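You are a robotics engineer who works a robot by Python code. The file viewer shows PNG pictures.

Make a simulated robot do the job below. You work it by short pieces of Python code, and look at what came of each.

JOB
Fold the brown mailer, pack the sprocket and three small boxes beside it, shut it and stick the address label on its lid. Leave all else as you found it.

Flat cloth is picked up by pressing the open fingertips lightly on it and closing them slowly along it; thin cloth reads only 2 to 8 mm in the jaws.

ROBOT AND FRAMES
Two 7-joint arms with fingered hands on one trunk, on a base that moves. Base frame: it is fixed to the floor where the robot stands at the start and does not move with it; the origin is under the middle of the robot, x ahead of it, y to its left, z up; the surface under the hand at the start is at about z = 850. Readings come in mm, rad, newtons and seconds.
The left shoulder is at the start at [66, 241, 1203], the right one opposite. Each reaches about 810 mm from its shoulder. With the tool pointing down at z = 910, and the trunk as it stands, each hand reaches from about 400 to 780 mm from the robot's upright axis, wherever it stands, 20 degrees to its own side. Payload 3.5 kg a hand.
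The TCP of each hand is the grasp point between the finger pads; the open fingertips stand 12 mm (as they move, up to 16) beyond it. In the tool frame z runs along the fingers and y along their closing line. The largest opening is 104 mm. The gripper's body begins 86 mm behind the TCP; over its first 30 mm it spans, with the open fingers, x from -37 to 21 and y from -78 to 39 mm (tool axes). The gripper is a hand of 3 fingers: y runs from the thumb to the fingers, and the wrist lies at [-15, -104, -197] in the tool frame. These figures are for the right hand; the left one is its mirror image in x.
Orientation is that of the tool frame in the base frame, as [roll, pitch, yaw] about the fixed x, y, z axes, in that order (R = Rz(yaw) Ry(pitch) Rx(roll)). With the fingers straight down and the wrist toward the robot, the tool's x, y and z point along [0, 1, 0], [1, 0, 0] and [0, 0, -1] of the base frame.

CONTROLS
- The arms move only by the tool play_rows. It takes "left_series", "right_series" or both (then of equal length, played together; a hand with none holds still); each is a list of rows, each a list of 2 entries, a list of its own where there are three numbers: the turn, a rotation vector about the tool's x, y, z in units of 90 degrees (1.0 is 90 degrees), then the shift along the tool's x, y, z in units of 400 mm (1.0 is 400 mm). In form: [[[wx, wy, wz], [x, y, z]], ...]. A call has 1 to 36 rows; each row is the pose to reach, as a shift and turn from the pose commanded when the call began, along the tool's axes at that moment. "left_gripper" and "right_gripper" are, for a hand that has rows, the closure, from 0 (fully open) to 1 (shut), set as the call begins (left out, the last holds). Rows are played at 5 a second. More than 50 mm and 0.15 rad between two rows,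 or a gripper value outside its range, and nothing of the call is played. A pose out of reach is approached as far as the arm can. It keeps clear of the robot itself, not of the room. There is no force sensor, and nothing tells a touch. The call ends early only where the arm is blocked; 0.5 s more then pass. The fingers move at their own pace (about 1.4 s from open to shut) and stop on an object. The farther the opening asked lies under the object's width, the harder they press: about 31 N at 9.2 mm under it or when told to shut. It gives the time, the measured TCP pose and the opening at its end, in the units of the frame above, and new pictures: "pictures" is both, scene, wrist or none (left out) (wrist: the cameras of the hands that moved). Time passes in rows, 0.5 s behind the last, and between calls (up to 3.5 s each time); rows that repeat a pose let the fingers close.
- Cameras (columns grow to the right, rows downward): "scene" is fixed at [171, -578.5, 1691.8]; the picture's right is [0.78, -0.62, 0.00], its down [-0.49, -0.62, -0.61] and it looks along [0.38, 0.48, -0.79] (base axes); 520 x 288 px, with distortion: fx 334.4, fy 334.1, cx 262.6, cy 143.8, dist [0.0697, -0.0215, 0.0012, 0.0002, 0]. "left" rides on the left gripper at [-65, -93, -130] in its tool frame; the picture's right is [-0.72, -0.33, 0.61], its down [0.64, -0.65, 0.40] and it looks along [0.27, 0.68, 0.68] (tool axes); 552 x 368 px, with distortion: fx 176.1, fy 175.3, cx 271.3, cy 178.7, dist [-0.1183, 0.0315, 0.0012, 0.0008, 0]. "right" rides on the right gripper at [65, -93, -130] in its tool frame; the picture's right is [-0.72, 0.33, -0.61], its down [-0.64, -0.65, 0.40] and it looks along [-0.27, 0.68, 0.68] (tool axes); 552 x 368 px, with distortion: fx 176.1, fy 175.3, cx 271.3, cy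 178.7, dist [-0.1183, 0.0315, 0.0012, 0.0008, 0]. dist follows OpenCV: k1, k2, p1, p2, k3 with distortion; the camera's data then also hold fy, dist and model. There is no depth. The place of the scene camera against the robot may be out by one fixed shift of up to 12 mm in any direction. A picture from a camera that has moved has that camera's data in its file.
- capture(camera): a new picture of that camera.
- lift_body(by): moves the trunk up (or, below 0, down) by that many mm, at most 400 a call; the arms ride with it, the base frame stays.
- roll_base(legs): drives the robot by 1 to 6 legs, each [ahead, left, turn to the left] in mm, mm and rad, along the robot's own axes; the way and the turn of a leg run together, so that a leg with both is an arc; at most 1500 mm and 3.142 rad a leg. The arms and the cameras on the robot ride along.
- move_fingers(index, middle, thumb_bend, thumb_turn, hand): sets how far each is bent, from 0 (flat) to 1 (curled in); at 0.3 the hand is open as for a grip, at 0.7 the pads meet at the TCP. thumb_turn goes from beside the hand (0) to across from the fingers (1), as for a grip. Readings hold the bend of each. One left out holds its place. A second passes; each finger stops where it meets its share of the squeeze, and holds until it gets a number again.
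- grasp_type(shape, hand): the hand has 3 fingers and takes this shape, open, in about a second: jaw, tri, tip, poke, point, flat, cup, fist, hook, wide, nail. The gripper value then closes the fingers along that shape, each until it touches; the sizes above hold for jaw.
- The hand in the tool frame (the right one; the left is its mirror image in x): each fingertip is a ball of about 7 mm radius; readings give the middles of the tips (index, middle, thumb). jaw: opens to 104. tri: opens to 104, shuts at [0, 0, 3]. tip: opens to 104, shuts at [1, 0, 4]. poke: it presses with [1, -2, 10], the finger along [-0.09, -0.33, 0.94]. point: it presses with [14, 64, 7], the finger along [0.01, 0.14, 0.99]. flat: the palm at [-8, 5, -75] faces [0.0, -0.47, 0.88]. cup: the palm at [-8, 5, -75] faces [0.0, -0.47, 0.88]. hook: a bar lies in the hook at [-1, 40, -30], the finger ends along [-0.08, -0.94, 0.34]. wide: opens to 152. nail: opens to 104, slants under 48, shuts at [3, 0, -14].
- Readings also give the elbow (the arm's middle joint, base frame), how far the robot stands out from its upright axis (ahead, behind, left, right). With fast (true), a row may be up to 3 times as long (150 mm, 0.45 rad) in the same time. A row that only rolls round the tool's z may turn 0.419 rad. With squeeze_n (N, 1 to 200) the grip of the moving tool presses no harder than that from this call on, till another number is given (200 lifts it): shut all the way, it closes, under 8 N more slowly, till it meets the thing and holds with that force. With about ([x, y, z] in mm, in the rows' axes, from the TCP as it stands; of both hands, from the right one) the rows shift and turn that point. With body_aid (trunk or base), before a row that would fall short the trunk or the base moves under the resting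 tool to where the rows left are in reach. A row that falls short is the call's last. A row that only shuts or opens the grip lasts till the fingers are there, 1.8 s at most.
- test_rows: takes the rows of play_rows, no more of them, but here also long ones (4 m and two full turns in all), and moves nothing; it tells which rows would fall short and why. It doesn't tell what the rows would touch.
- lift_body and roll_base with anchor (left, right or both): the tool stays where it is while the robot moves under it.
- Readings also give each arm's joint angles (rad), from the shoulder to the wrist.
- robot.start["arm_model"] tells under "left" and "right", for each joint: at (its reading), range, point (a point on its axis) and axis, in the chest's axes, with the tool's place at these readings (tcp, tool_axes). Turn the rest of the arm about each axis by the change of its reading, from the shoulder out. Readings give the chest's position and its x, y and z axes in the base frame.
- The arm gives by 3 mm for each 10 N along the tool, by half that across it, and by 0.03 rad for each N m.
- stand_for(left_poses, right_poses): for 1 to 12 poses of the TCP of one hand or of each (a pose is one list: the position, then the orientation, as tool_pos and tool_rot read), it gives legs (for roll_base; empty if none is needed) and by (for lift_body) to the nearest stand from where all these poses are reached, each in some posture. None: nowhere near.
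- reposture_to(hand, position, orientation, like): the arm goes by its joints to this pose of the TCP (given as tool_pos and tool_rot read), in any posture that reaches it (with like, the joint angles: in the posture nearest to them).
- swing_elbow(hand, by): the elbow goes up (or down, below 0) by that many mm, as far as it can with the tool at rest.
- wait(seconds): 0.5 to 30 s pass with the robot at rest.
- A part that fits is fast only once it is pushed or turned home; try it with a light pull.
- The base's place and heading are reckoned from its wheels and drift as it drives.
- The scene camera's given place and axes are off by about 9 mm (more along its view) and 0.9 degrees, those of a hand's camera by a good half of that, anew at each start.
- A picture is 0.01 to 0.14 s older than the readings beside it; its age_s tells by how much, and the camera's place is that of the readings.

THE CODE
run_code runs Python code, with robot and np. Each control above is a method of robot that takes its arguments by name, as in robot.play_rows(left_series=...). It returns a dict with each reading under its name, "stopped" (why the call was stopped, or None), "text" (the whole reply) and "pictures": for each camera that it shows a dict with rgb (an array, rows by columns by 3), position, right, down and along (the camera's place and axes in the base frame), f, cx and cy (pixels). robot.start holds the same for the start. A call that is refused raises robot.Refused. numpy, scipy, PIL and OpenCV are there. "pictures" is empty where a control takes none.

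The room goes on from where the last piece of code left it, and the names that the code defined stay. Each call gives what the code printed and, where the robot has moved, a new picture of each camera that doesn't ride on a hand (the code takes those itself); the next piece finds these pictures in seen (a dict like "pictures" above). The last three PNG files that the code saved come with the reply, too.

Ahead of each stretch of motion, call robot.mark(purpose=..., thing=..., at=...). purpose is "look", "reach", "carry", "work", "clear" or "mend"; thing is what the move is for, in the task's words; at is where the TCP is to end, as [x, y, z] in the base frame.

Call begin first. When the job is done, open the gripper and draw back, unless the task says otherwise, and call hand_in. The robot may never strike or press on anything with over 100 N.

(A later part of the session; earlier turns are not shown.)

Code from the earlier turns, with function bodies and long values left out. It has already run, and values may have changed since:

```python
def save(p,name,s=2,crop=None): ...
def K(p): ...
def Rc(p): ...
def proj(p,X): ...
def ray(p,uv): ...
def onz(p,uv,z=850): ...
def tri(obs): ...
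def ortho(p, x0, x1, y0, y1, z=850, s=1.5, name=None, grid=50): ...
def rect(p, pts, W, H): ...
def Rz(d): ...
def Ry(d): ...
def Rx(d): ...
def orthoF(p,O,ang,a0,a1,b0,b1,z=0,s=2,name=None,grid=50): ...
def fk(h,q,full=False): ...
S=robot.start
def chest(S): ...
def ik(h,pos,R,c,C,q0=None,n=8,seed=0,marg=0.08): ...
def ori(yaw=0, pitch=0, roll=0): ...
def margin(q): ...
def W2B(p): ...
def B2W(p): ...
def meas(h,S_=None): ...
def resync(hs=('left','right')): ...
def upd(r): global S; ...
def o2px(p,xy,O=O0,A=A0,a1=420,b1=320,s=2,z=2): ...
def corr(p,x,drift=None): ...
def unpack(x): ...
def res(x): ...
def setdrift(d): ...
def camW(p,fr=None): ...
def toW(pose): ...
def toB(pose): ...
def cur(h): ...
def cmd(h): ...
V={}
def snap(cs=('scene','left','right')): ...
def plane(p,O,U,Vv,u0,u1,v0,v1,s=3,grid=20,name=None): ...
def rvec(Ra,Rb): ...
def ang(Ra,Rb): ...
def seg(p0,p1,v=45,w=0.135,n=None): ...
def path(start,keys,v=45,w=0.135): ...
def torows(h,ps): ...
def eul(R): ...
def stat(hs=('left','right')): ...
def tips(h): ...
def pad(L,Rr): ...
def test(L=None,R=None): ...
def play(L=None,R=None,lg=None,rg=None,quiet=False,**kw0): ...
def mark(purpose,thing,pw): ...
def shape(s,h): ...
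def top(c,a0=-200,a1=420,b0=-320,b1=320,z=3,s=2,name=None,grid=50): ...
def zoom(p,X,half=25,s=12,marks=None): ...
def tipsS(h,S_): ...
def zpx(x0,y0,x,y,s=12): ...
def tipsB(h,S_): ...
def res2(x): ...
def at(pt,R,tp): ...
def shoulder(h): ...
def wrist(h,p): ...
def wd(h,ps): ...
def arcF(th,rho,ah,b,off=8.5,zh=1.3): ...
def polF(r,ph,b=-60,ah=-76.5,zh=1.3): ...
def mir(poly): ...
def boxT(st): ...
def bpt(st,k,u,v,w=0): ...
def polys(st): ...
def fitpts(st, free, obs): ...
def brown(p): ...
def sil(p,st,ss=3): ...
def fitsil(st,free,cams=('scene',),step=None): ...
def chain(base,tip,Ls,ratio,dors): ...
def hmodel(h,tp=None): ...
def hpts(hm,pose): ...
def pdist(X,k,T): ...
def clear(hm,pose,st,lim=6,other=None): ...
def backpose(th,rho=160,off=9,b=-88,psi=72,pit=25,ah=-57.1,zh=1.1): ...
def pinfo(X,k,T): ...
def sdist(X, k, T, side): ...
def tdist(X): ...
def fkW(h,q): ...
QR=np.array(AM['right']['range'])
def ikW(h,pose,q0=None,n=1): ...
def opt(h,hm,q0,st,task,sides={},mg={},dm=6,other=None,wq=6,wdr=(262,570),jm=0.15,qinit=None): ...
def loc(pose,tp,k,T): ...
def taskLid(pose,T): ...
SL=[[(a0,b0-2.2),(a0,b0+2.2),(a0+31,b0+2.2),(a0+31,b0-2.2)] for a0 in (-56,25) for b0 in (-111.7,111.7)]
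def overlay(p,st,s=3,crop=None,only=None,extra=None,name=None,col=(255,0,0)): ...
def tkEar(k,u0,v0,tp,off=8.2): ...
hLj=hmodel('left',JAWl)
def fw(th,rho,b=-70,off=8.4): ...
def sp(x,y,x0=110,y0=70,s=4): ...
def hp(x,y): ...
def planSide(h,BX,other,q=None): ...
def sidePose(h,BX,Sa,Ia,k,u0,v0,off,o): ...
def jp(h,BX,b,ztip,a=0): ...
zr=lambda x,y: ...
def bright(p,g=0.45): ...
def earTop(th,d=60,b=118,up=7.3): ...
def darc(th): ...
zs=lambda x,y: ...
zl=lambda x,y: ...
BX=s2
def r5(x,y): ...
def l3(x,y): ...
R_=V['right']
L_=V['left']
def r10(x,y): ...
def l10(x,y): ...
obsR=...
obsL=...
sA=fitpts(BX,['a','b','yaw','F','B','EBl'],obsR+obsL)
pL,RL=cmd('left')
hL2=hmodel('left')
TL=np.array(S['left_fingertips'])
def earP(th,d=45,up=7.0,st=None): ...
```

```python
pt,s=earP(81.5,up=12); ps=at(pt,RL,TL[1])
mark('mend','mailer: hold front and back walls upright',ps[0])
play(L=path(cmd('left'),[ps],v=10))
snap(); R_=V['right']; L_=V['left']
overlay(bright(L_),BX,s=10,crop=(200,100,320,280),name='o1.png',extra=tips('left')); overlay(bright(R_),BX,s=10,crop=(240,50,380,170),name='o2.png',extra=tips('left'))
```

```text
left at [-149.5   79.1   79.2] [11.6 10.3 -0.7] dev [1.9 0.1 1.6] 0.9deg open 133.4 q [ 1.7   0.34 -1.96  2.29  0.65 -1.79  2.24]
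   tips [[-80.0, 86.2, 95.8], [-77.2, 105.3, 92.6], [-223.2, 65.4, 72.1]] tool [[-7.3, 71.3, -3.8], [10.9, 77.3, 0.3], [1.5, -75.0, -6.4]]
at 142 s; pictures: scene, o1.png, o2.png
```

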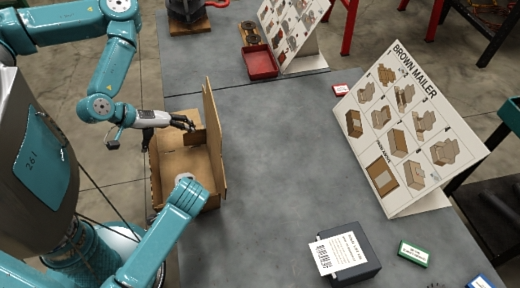

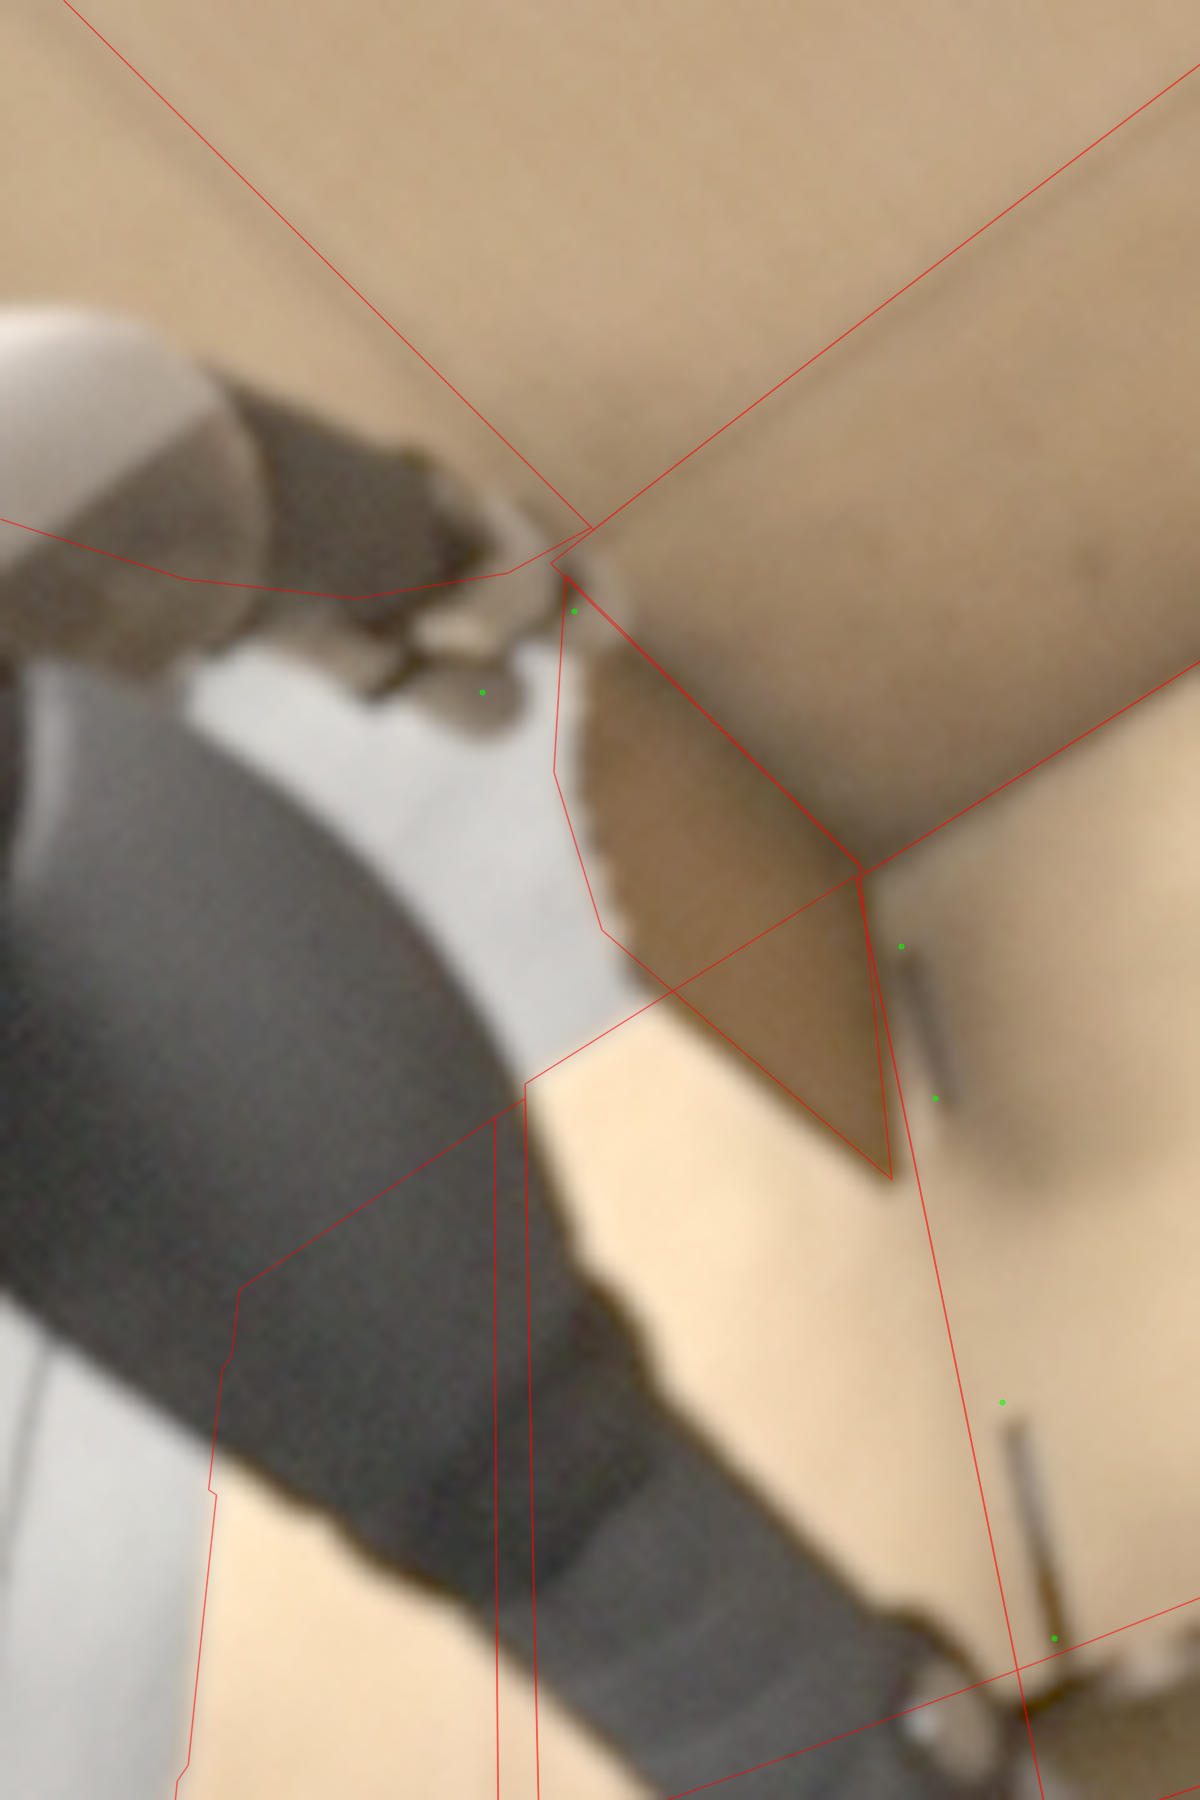

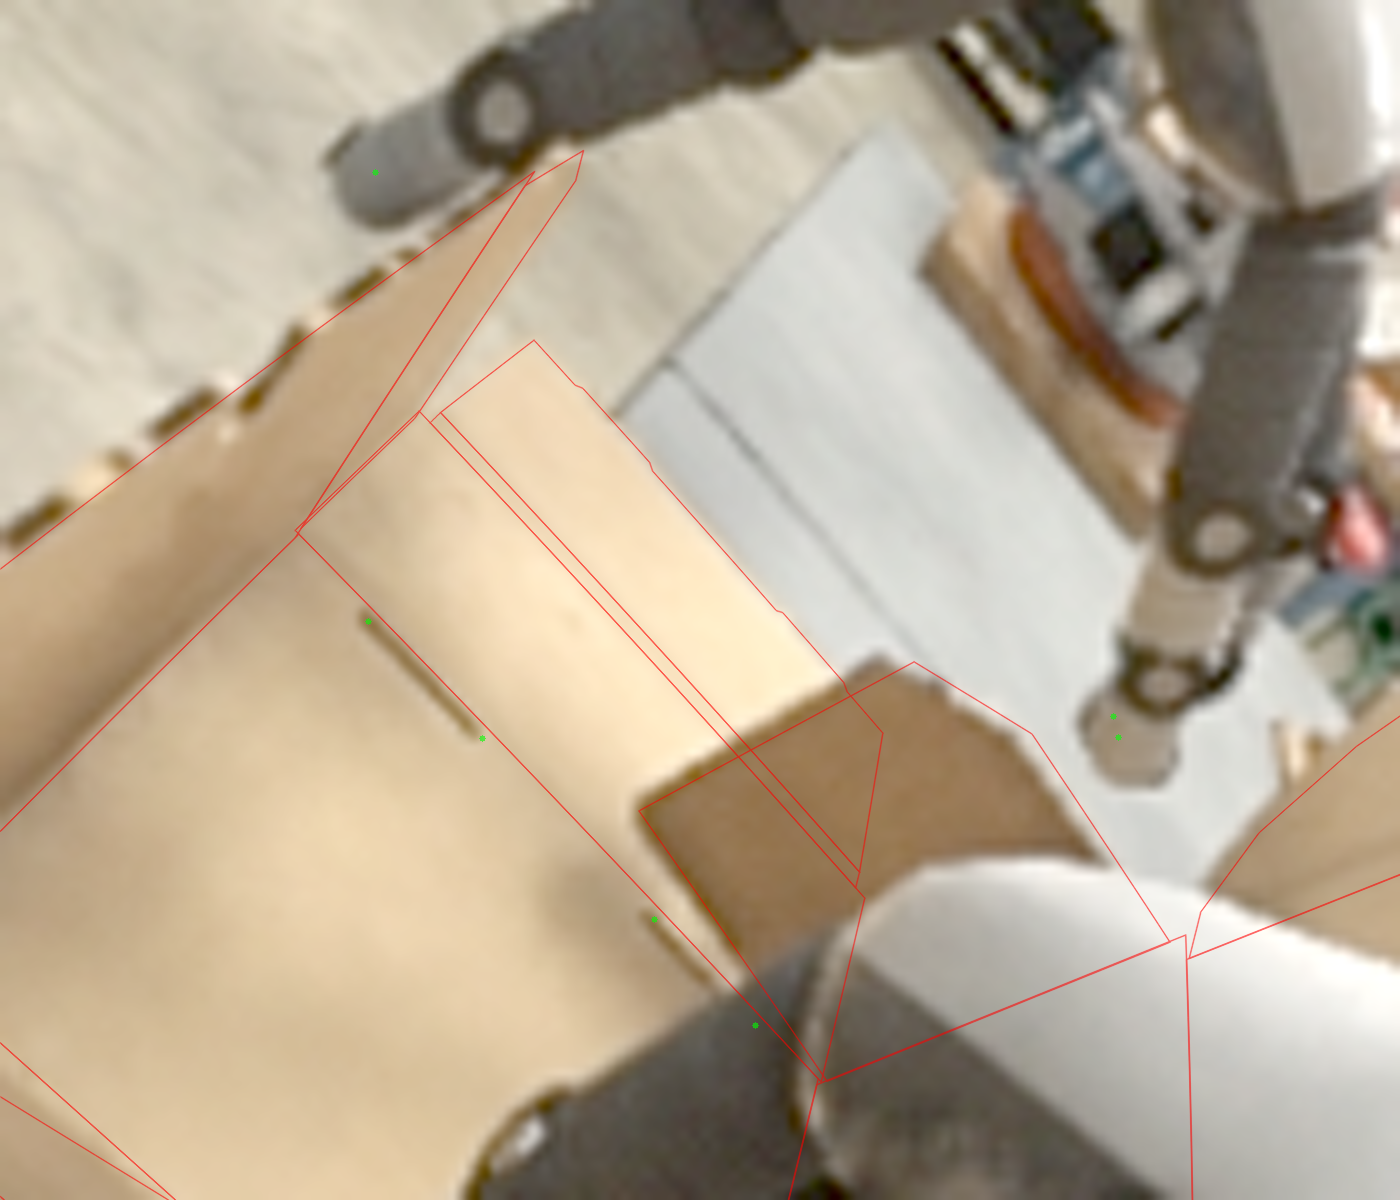

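```python
off=np.array([-1.5,-1.8,0])
keys=[at(earP(th,up=up)[0]+off,RL,TL[1]) for th,up in ((81.5,4),(85,2.5),(88,2),(90.5,1.5))]
mark('mend','mailer: hold front and back walls upright',keys[-1][0])
play(L=keys)
snap(); R_=V['right']; L_=V['left']; stat(['right'])
s=dict(BX); s['B']=90
overlay(bright(L_),s,s=3,name='o1.png',extra=tips('left')); overlay(bright(R_),s,s=5,crop=(150,30,450,300),name='o2.png',extra=tips('left'))
```

```text
left at [-161.3   77.2   65.3] [11.4 10.9 -0.7] dev [3.3 0.4 4.5] 1.1deg open 133.4 q [ 1.66  0.31 -2.    2.3   0.6  -1.83  2.28]
   tips [[-92.0, 84.0, 82.6], [-89.6, 103.4, 79.8], [-235.0, 63.7, 57.4]] tool [[-7.3, 71.3, -3.8], [11.2, 76.9, -0.2], [1.5, -75.0, -6.4]]
right at [-118.7 -113.5   38.2] [91.8 -0.9 -0.2] dev [-0.4  0.3  3.2] 0.9deg open 32.6 q [ 0.89  0.61 -0.82  1.74  1.41 -1.4  -0.8 ]
   tips [[-125.5, -91.4, 33.2], [-108.2, -90.2, 30.7], [-118.5, -138.0, 36.2]] tool [[6.1, 22.4, 4.6], [-11.2, 23.1, 7.2], [0.6, -24.4, 2.4]]
at 144 s; pictures: scene, o1.png, o2.png
```

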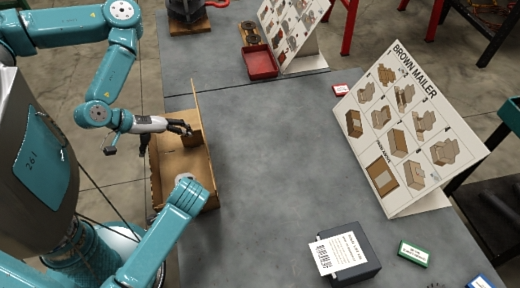

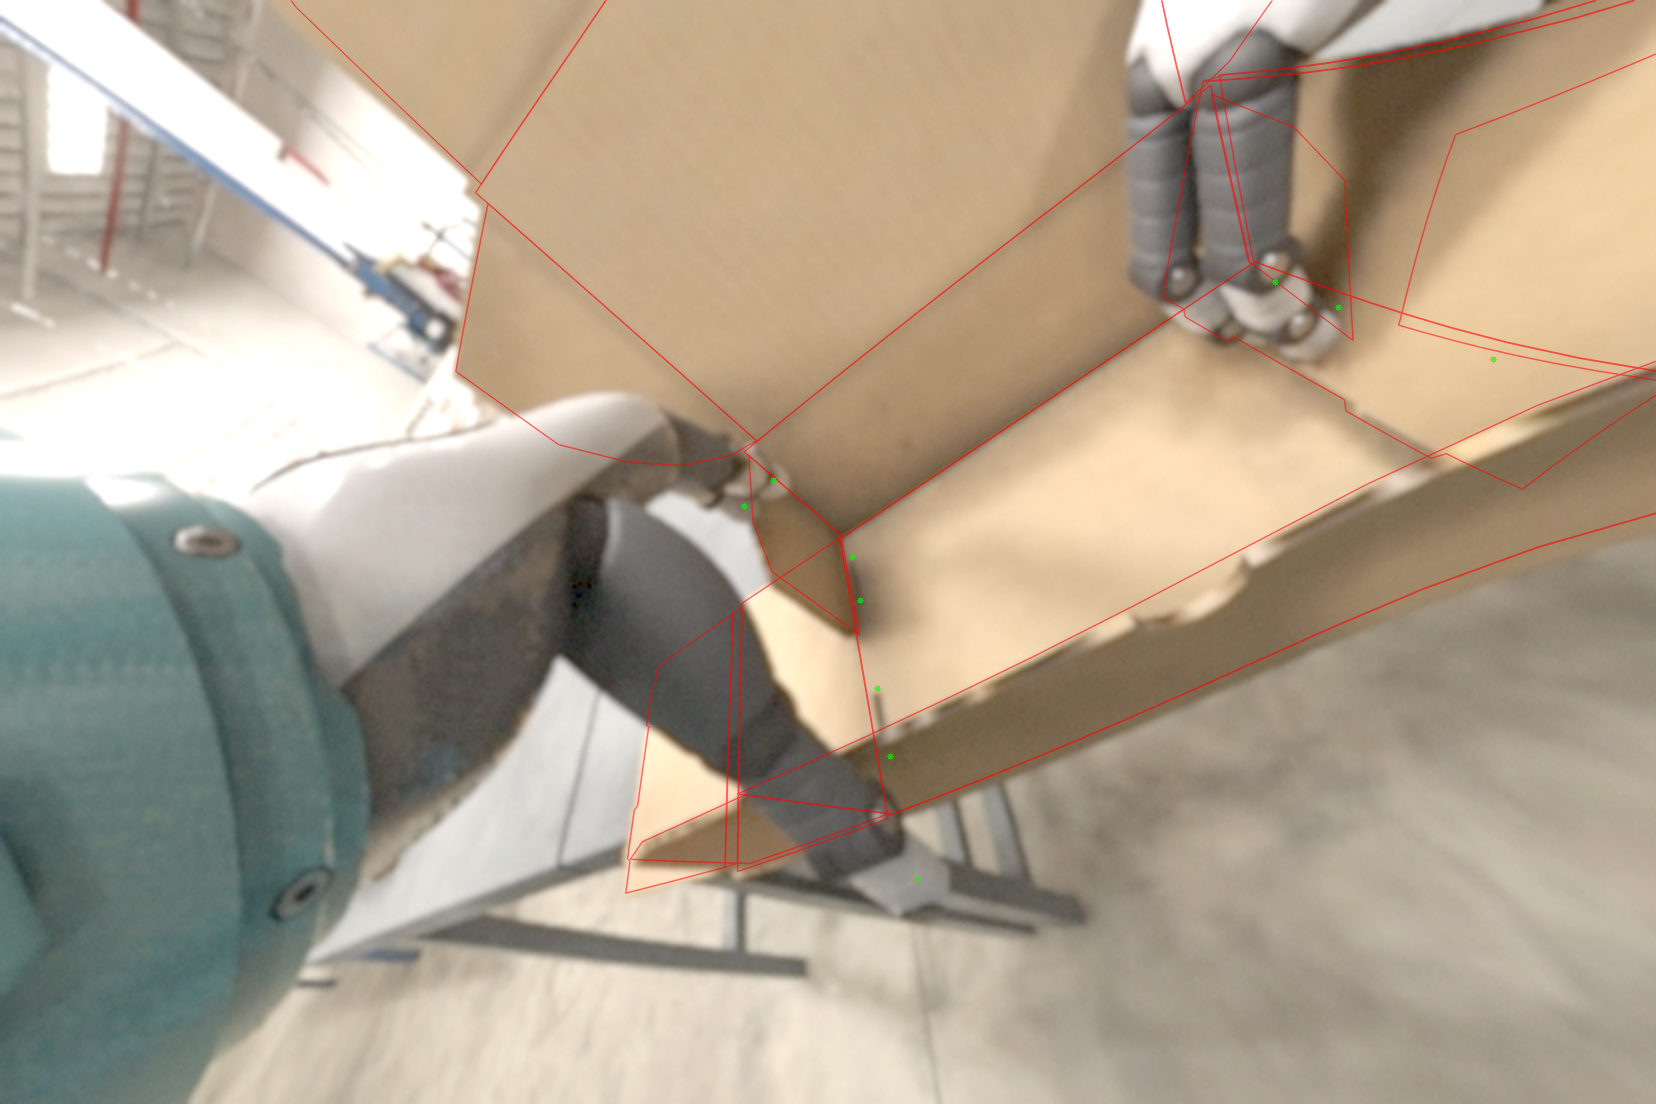

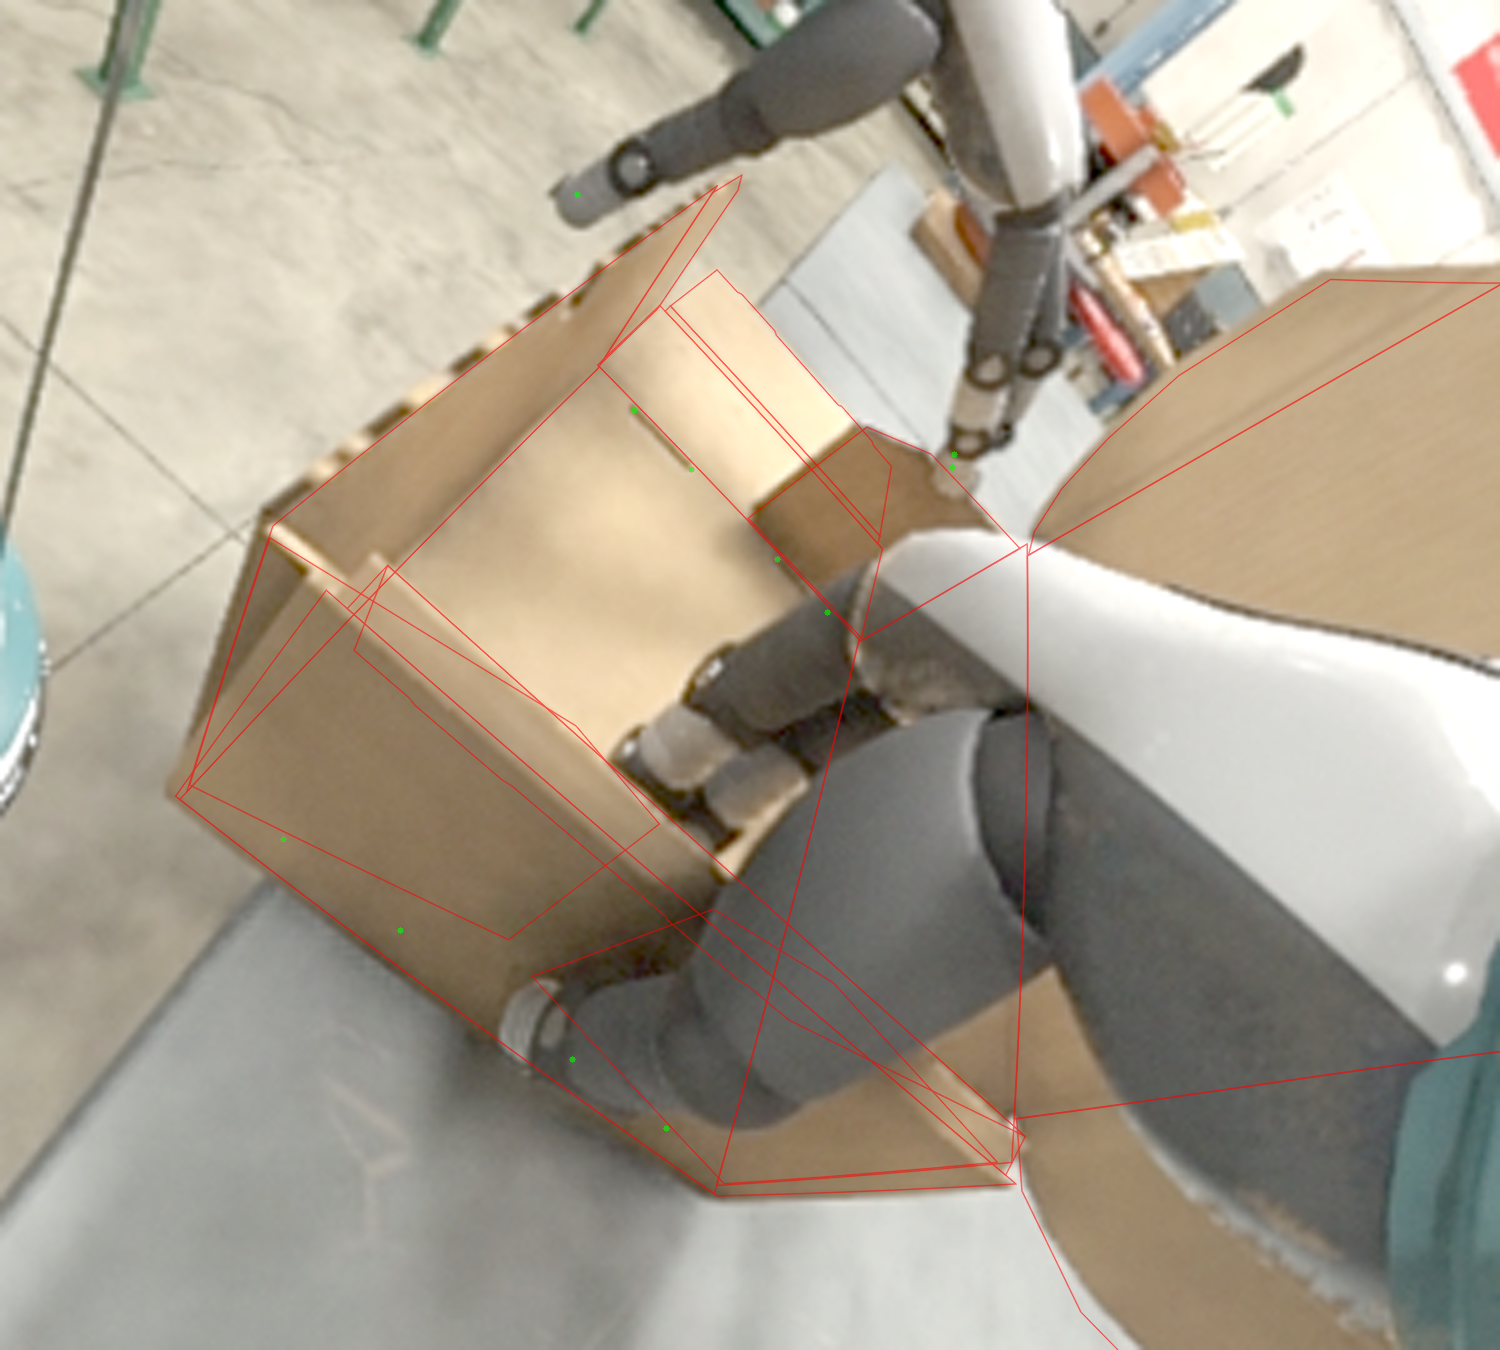

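```python
BX['B']=90
mark('mend','mailer: hold front and back walls upright',cur('left')[0])
upd(robot.move_fingers(thumb_bend=0.38,hand='left'))
stat(); print(S['left_bend'],S['right_bend'])
snap(); R_=V['right']; L_=V['left']
s=dict(BX); s['F']=89
overlay(bright(L_),s,s=3,name='o1.png',extra=tips('left')); overlay(bright(R_),s,s=5,crop=(150,30,450,300),name='o2.png',extra=tips('left'))
```

```text
left at [-162.4   78.9   65.3] [11.3 11.1 -0.7] dev [2.2 2.1 4.5] 1.3deg open 107.2 q [ 1.66  0.3  -2.    2.3   0.6  -1.83  2.28]
   tips [[-93.1, 85.5, 82.9], [-91.1, 106.3, 79.5], [-209.5, 68.4, 53.9]] tool [[-7.3, 71.3, -3.8], [12.7, 76.6, 0.5], [-1.0, -49.5, 1.9]]
right at [-118.  -113.6   39.1] [91.8 -1.1 -0.4] dev [0.4 0.2 4.1] 1.2deg open 32.6 q [ 0.89  0.61 -0.82  1.74  1.41 -1.4  -0.8 ]
   tips [[-124.8, -91.5, 34.0], [-107.0, -90.6, 31.4], [-117.8, -138.1, 37.2]] tool [[6.1, 22.4, 4.6], [-11.7, 22.8, 7.3], [0.6, -24.4, 2.4]]
[0.2, 0.2, 0.35, 0.99] [0.57, 0.56, 0.57, 1.0]
at 145 s; pictures: scene, o1.png, o2.png
```

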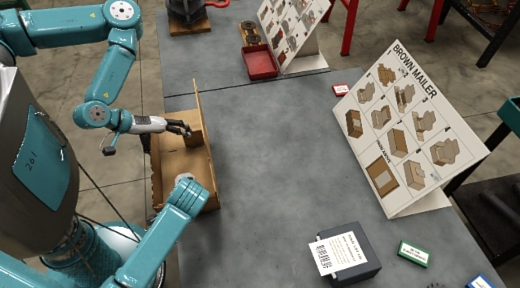

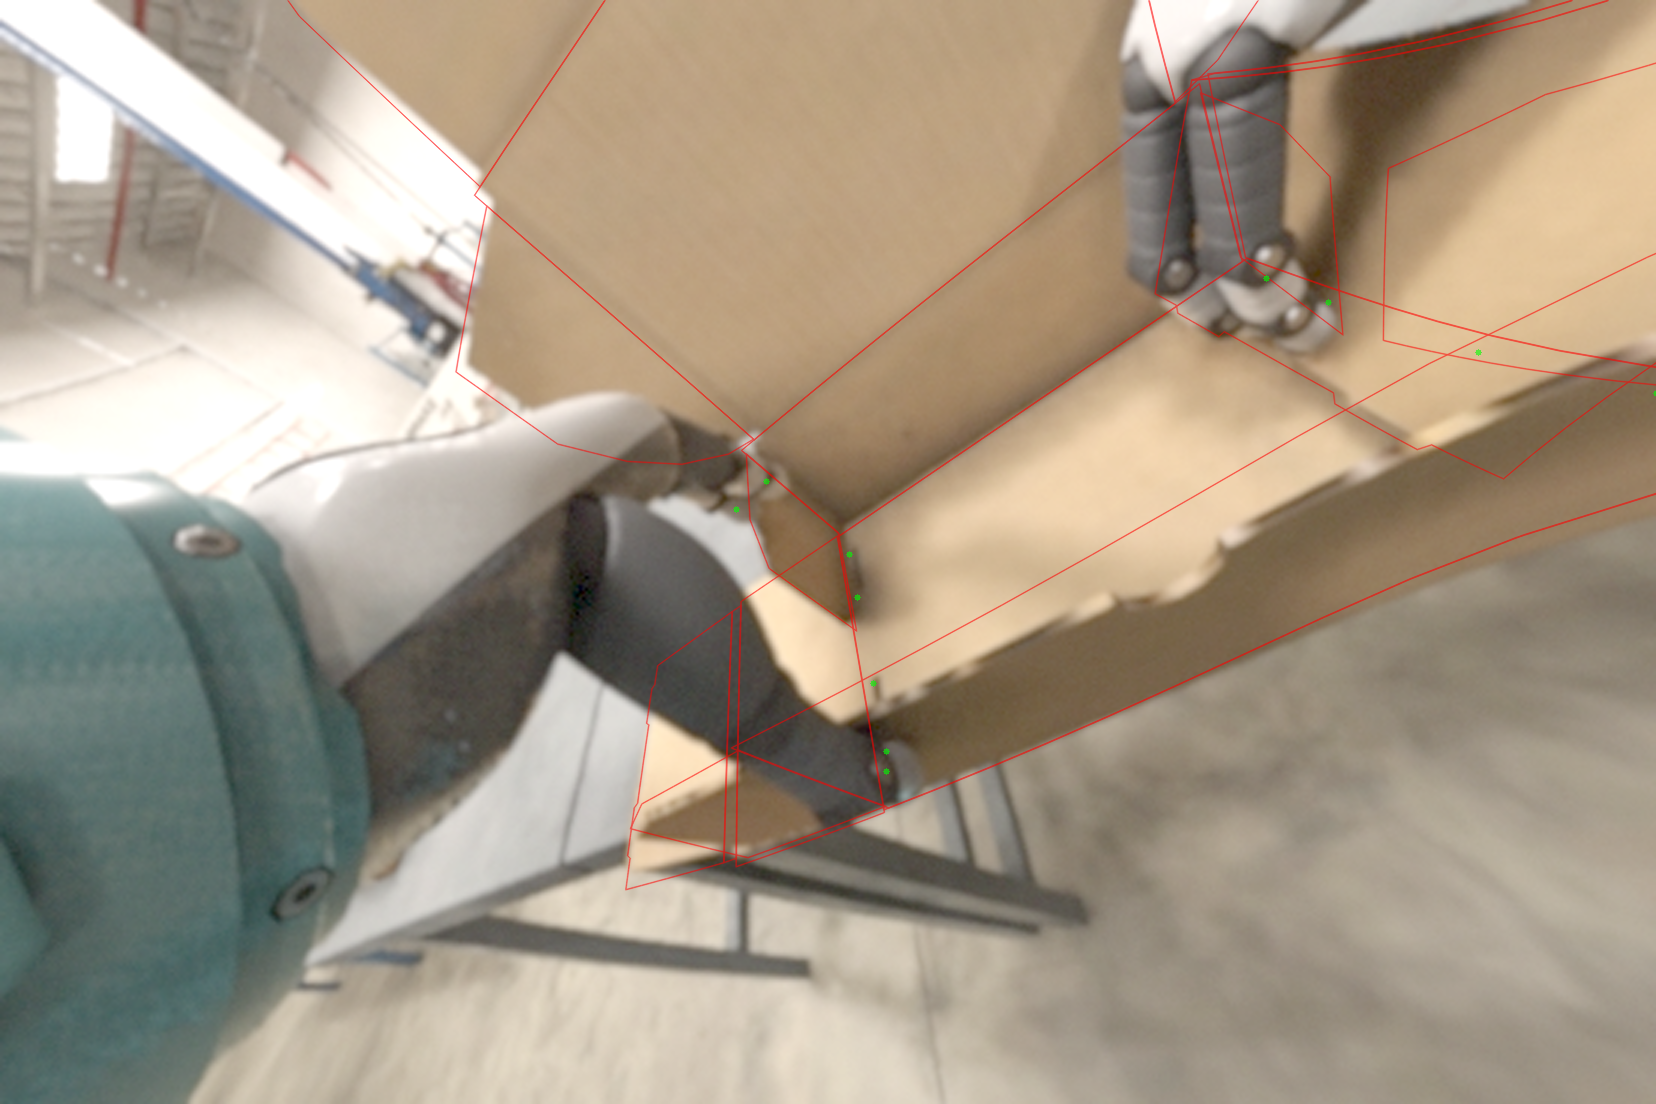

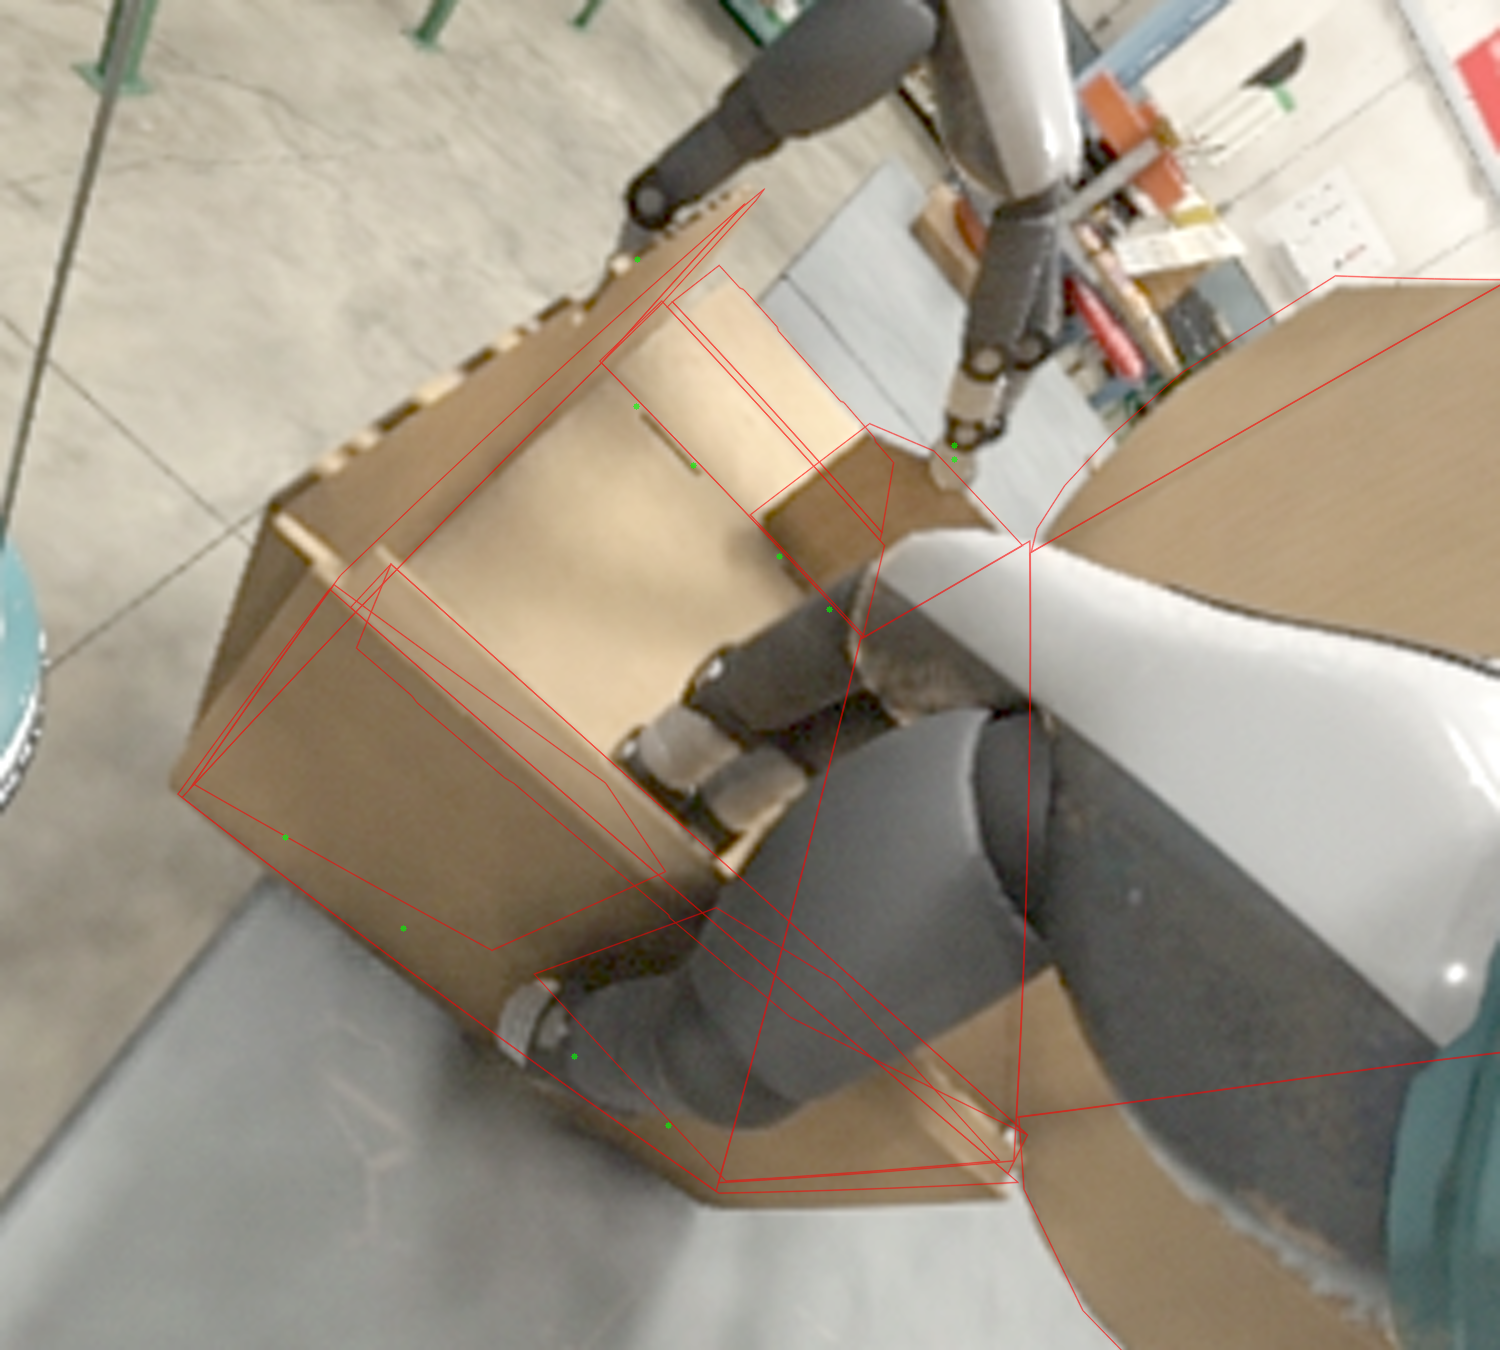

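```python
mark('mend','mailer: free the caught front ear',cur('right')[0])
upd(robot.move_fingers(index=0.47,middle=0.47,hand='right'))
stat(); print(S['left_bend'],S['right_bend'])
snap(); R_=V['right']; L_=V['left']
s=dict(BX); s['F']=89
overlay(bright(L_),s,s=3,name='o1.png',extra=tips('left')); overlay(bright(R_),s,s=5,crop=(150,30,450,300),name='o2.png',extra=tips('left'))
```

```text
left at [-160.3   76.9   65. ] [11.5 10.6 -0.6] dev [4.3 0.  4.2] 0.9deg open 91.3 q [ 1.66  0.31 -2.    2.3   0.61 -1.83  2.28]
   tips [[-90.9, 83.8, 82.0], [-86.0, 103.5, 80.2], [-193.2, 70.6, 60.0]] tool [[-7.3, 71.3, -3.8], [11.1, 79.6, -0.6], [0.4, -33.8, -1.3]]
right at [-118.4 -118.1   32.1] [91.7 -1.9  0.1] dev [-0.1 -4.2 -2.9] 1.9deg open 40.4 q [ 0.89  0.61 -0.83  1.74  1.4  -1.4  -0.8 ]
   tips [[-126.4, -93.0, 26.2], [-106.8, -83.6, 23.7], [-117.3, -146.6, 28.3]] tool [[7.2, 25.5, 5.1], [-12.6, 34.4, 7.2], [-0.3, -28.4, 4.8]]
[0.2, 0.17, 0.37, 0.99] [0.54, 0.47, 0.53, 1.0]
at 147 s; pictures: scene, o1.png, o2.png
```

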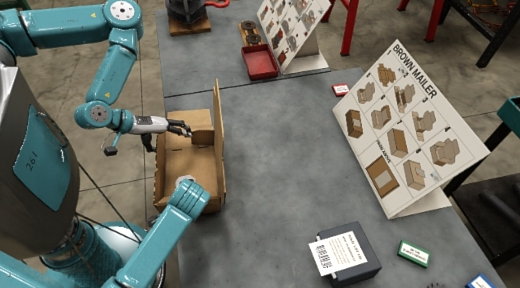

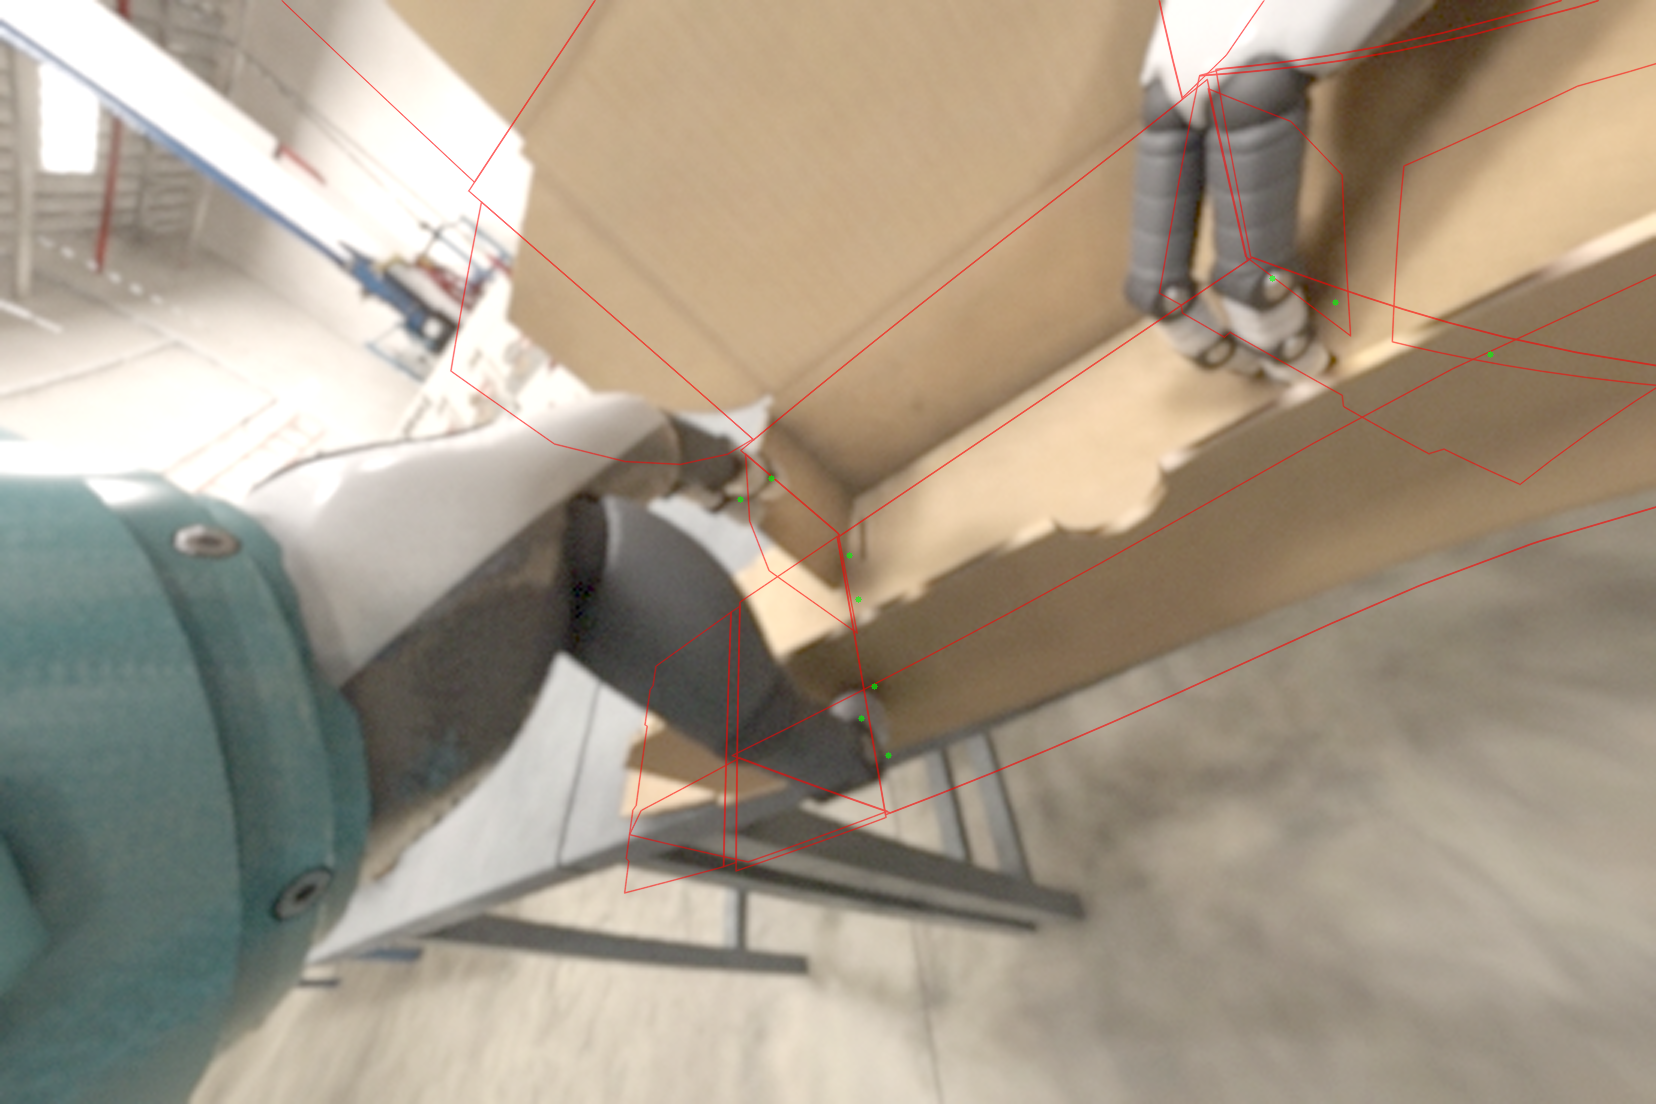

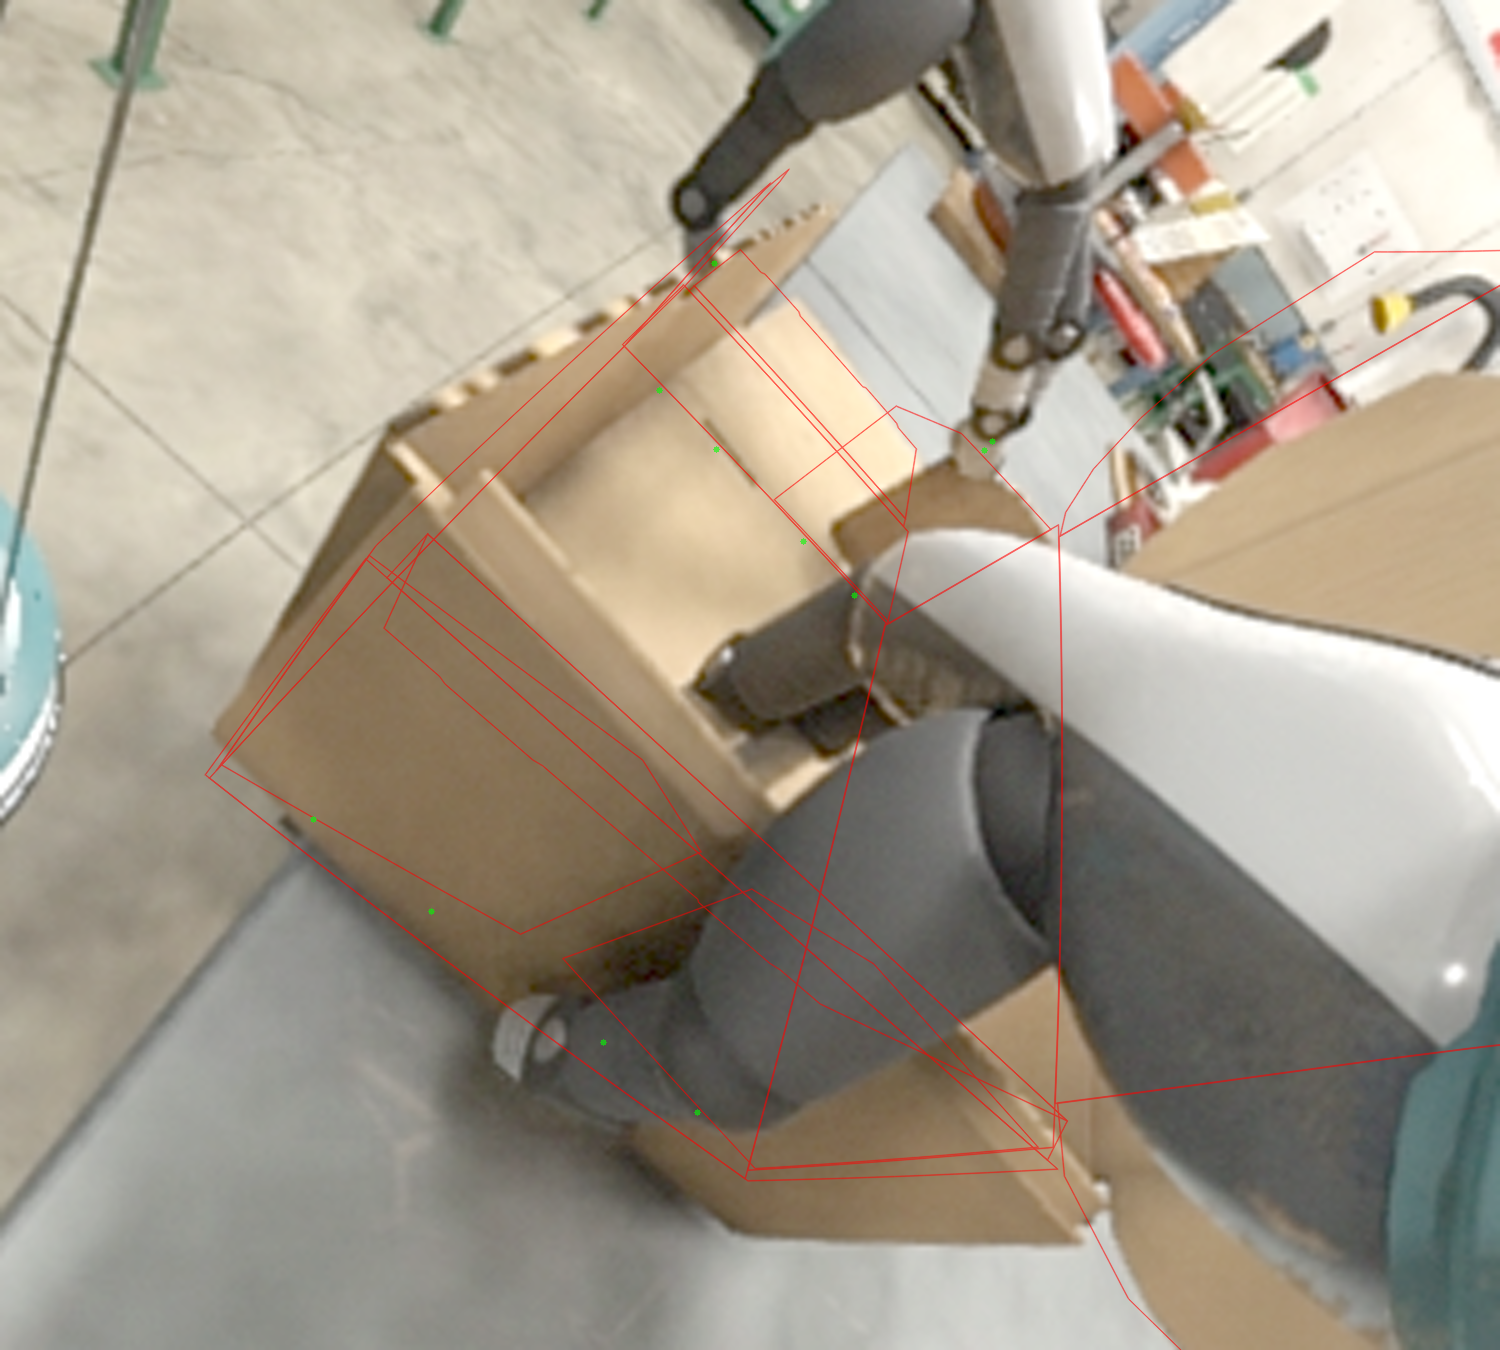

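```python
snap(); R_=V['right']; L_=V['left']
overlay(bright(R_,0.6),None,s=6,crop=(170,50,400,300),name='o1.png'); overlay(bright(L_,0.7),None,s=5,crop=(200,0,552,290),name='o2.png'); overlay(V['scene'],None,s=9,crop=(120,70,250,230),name='o3.png')
```

```text
at 148 s; pictures: o1.png, o2.png, o3.png
```

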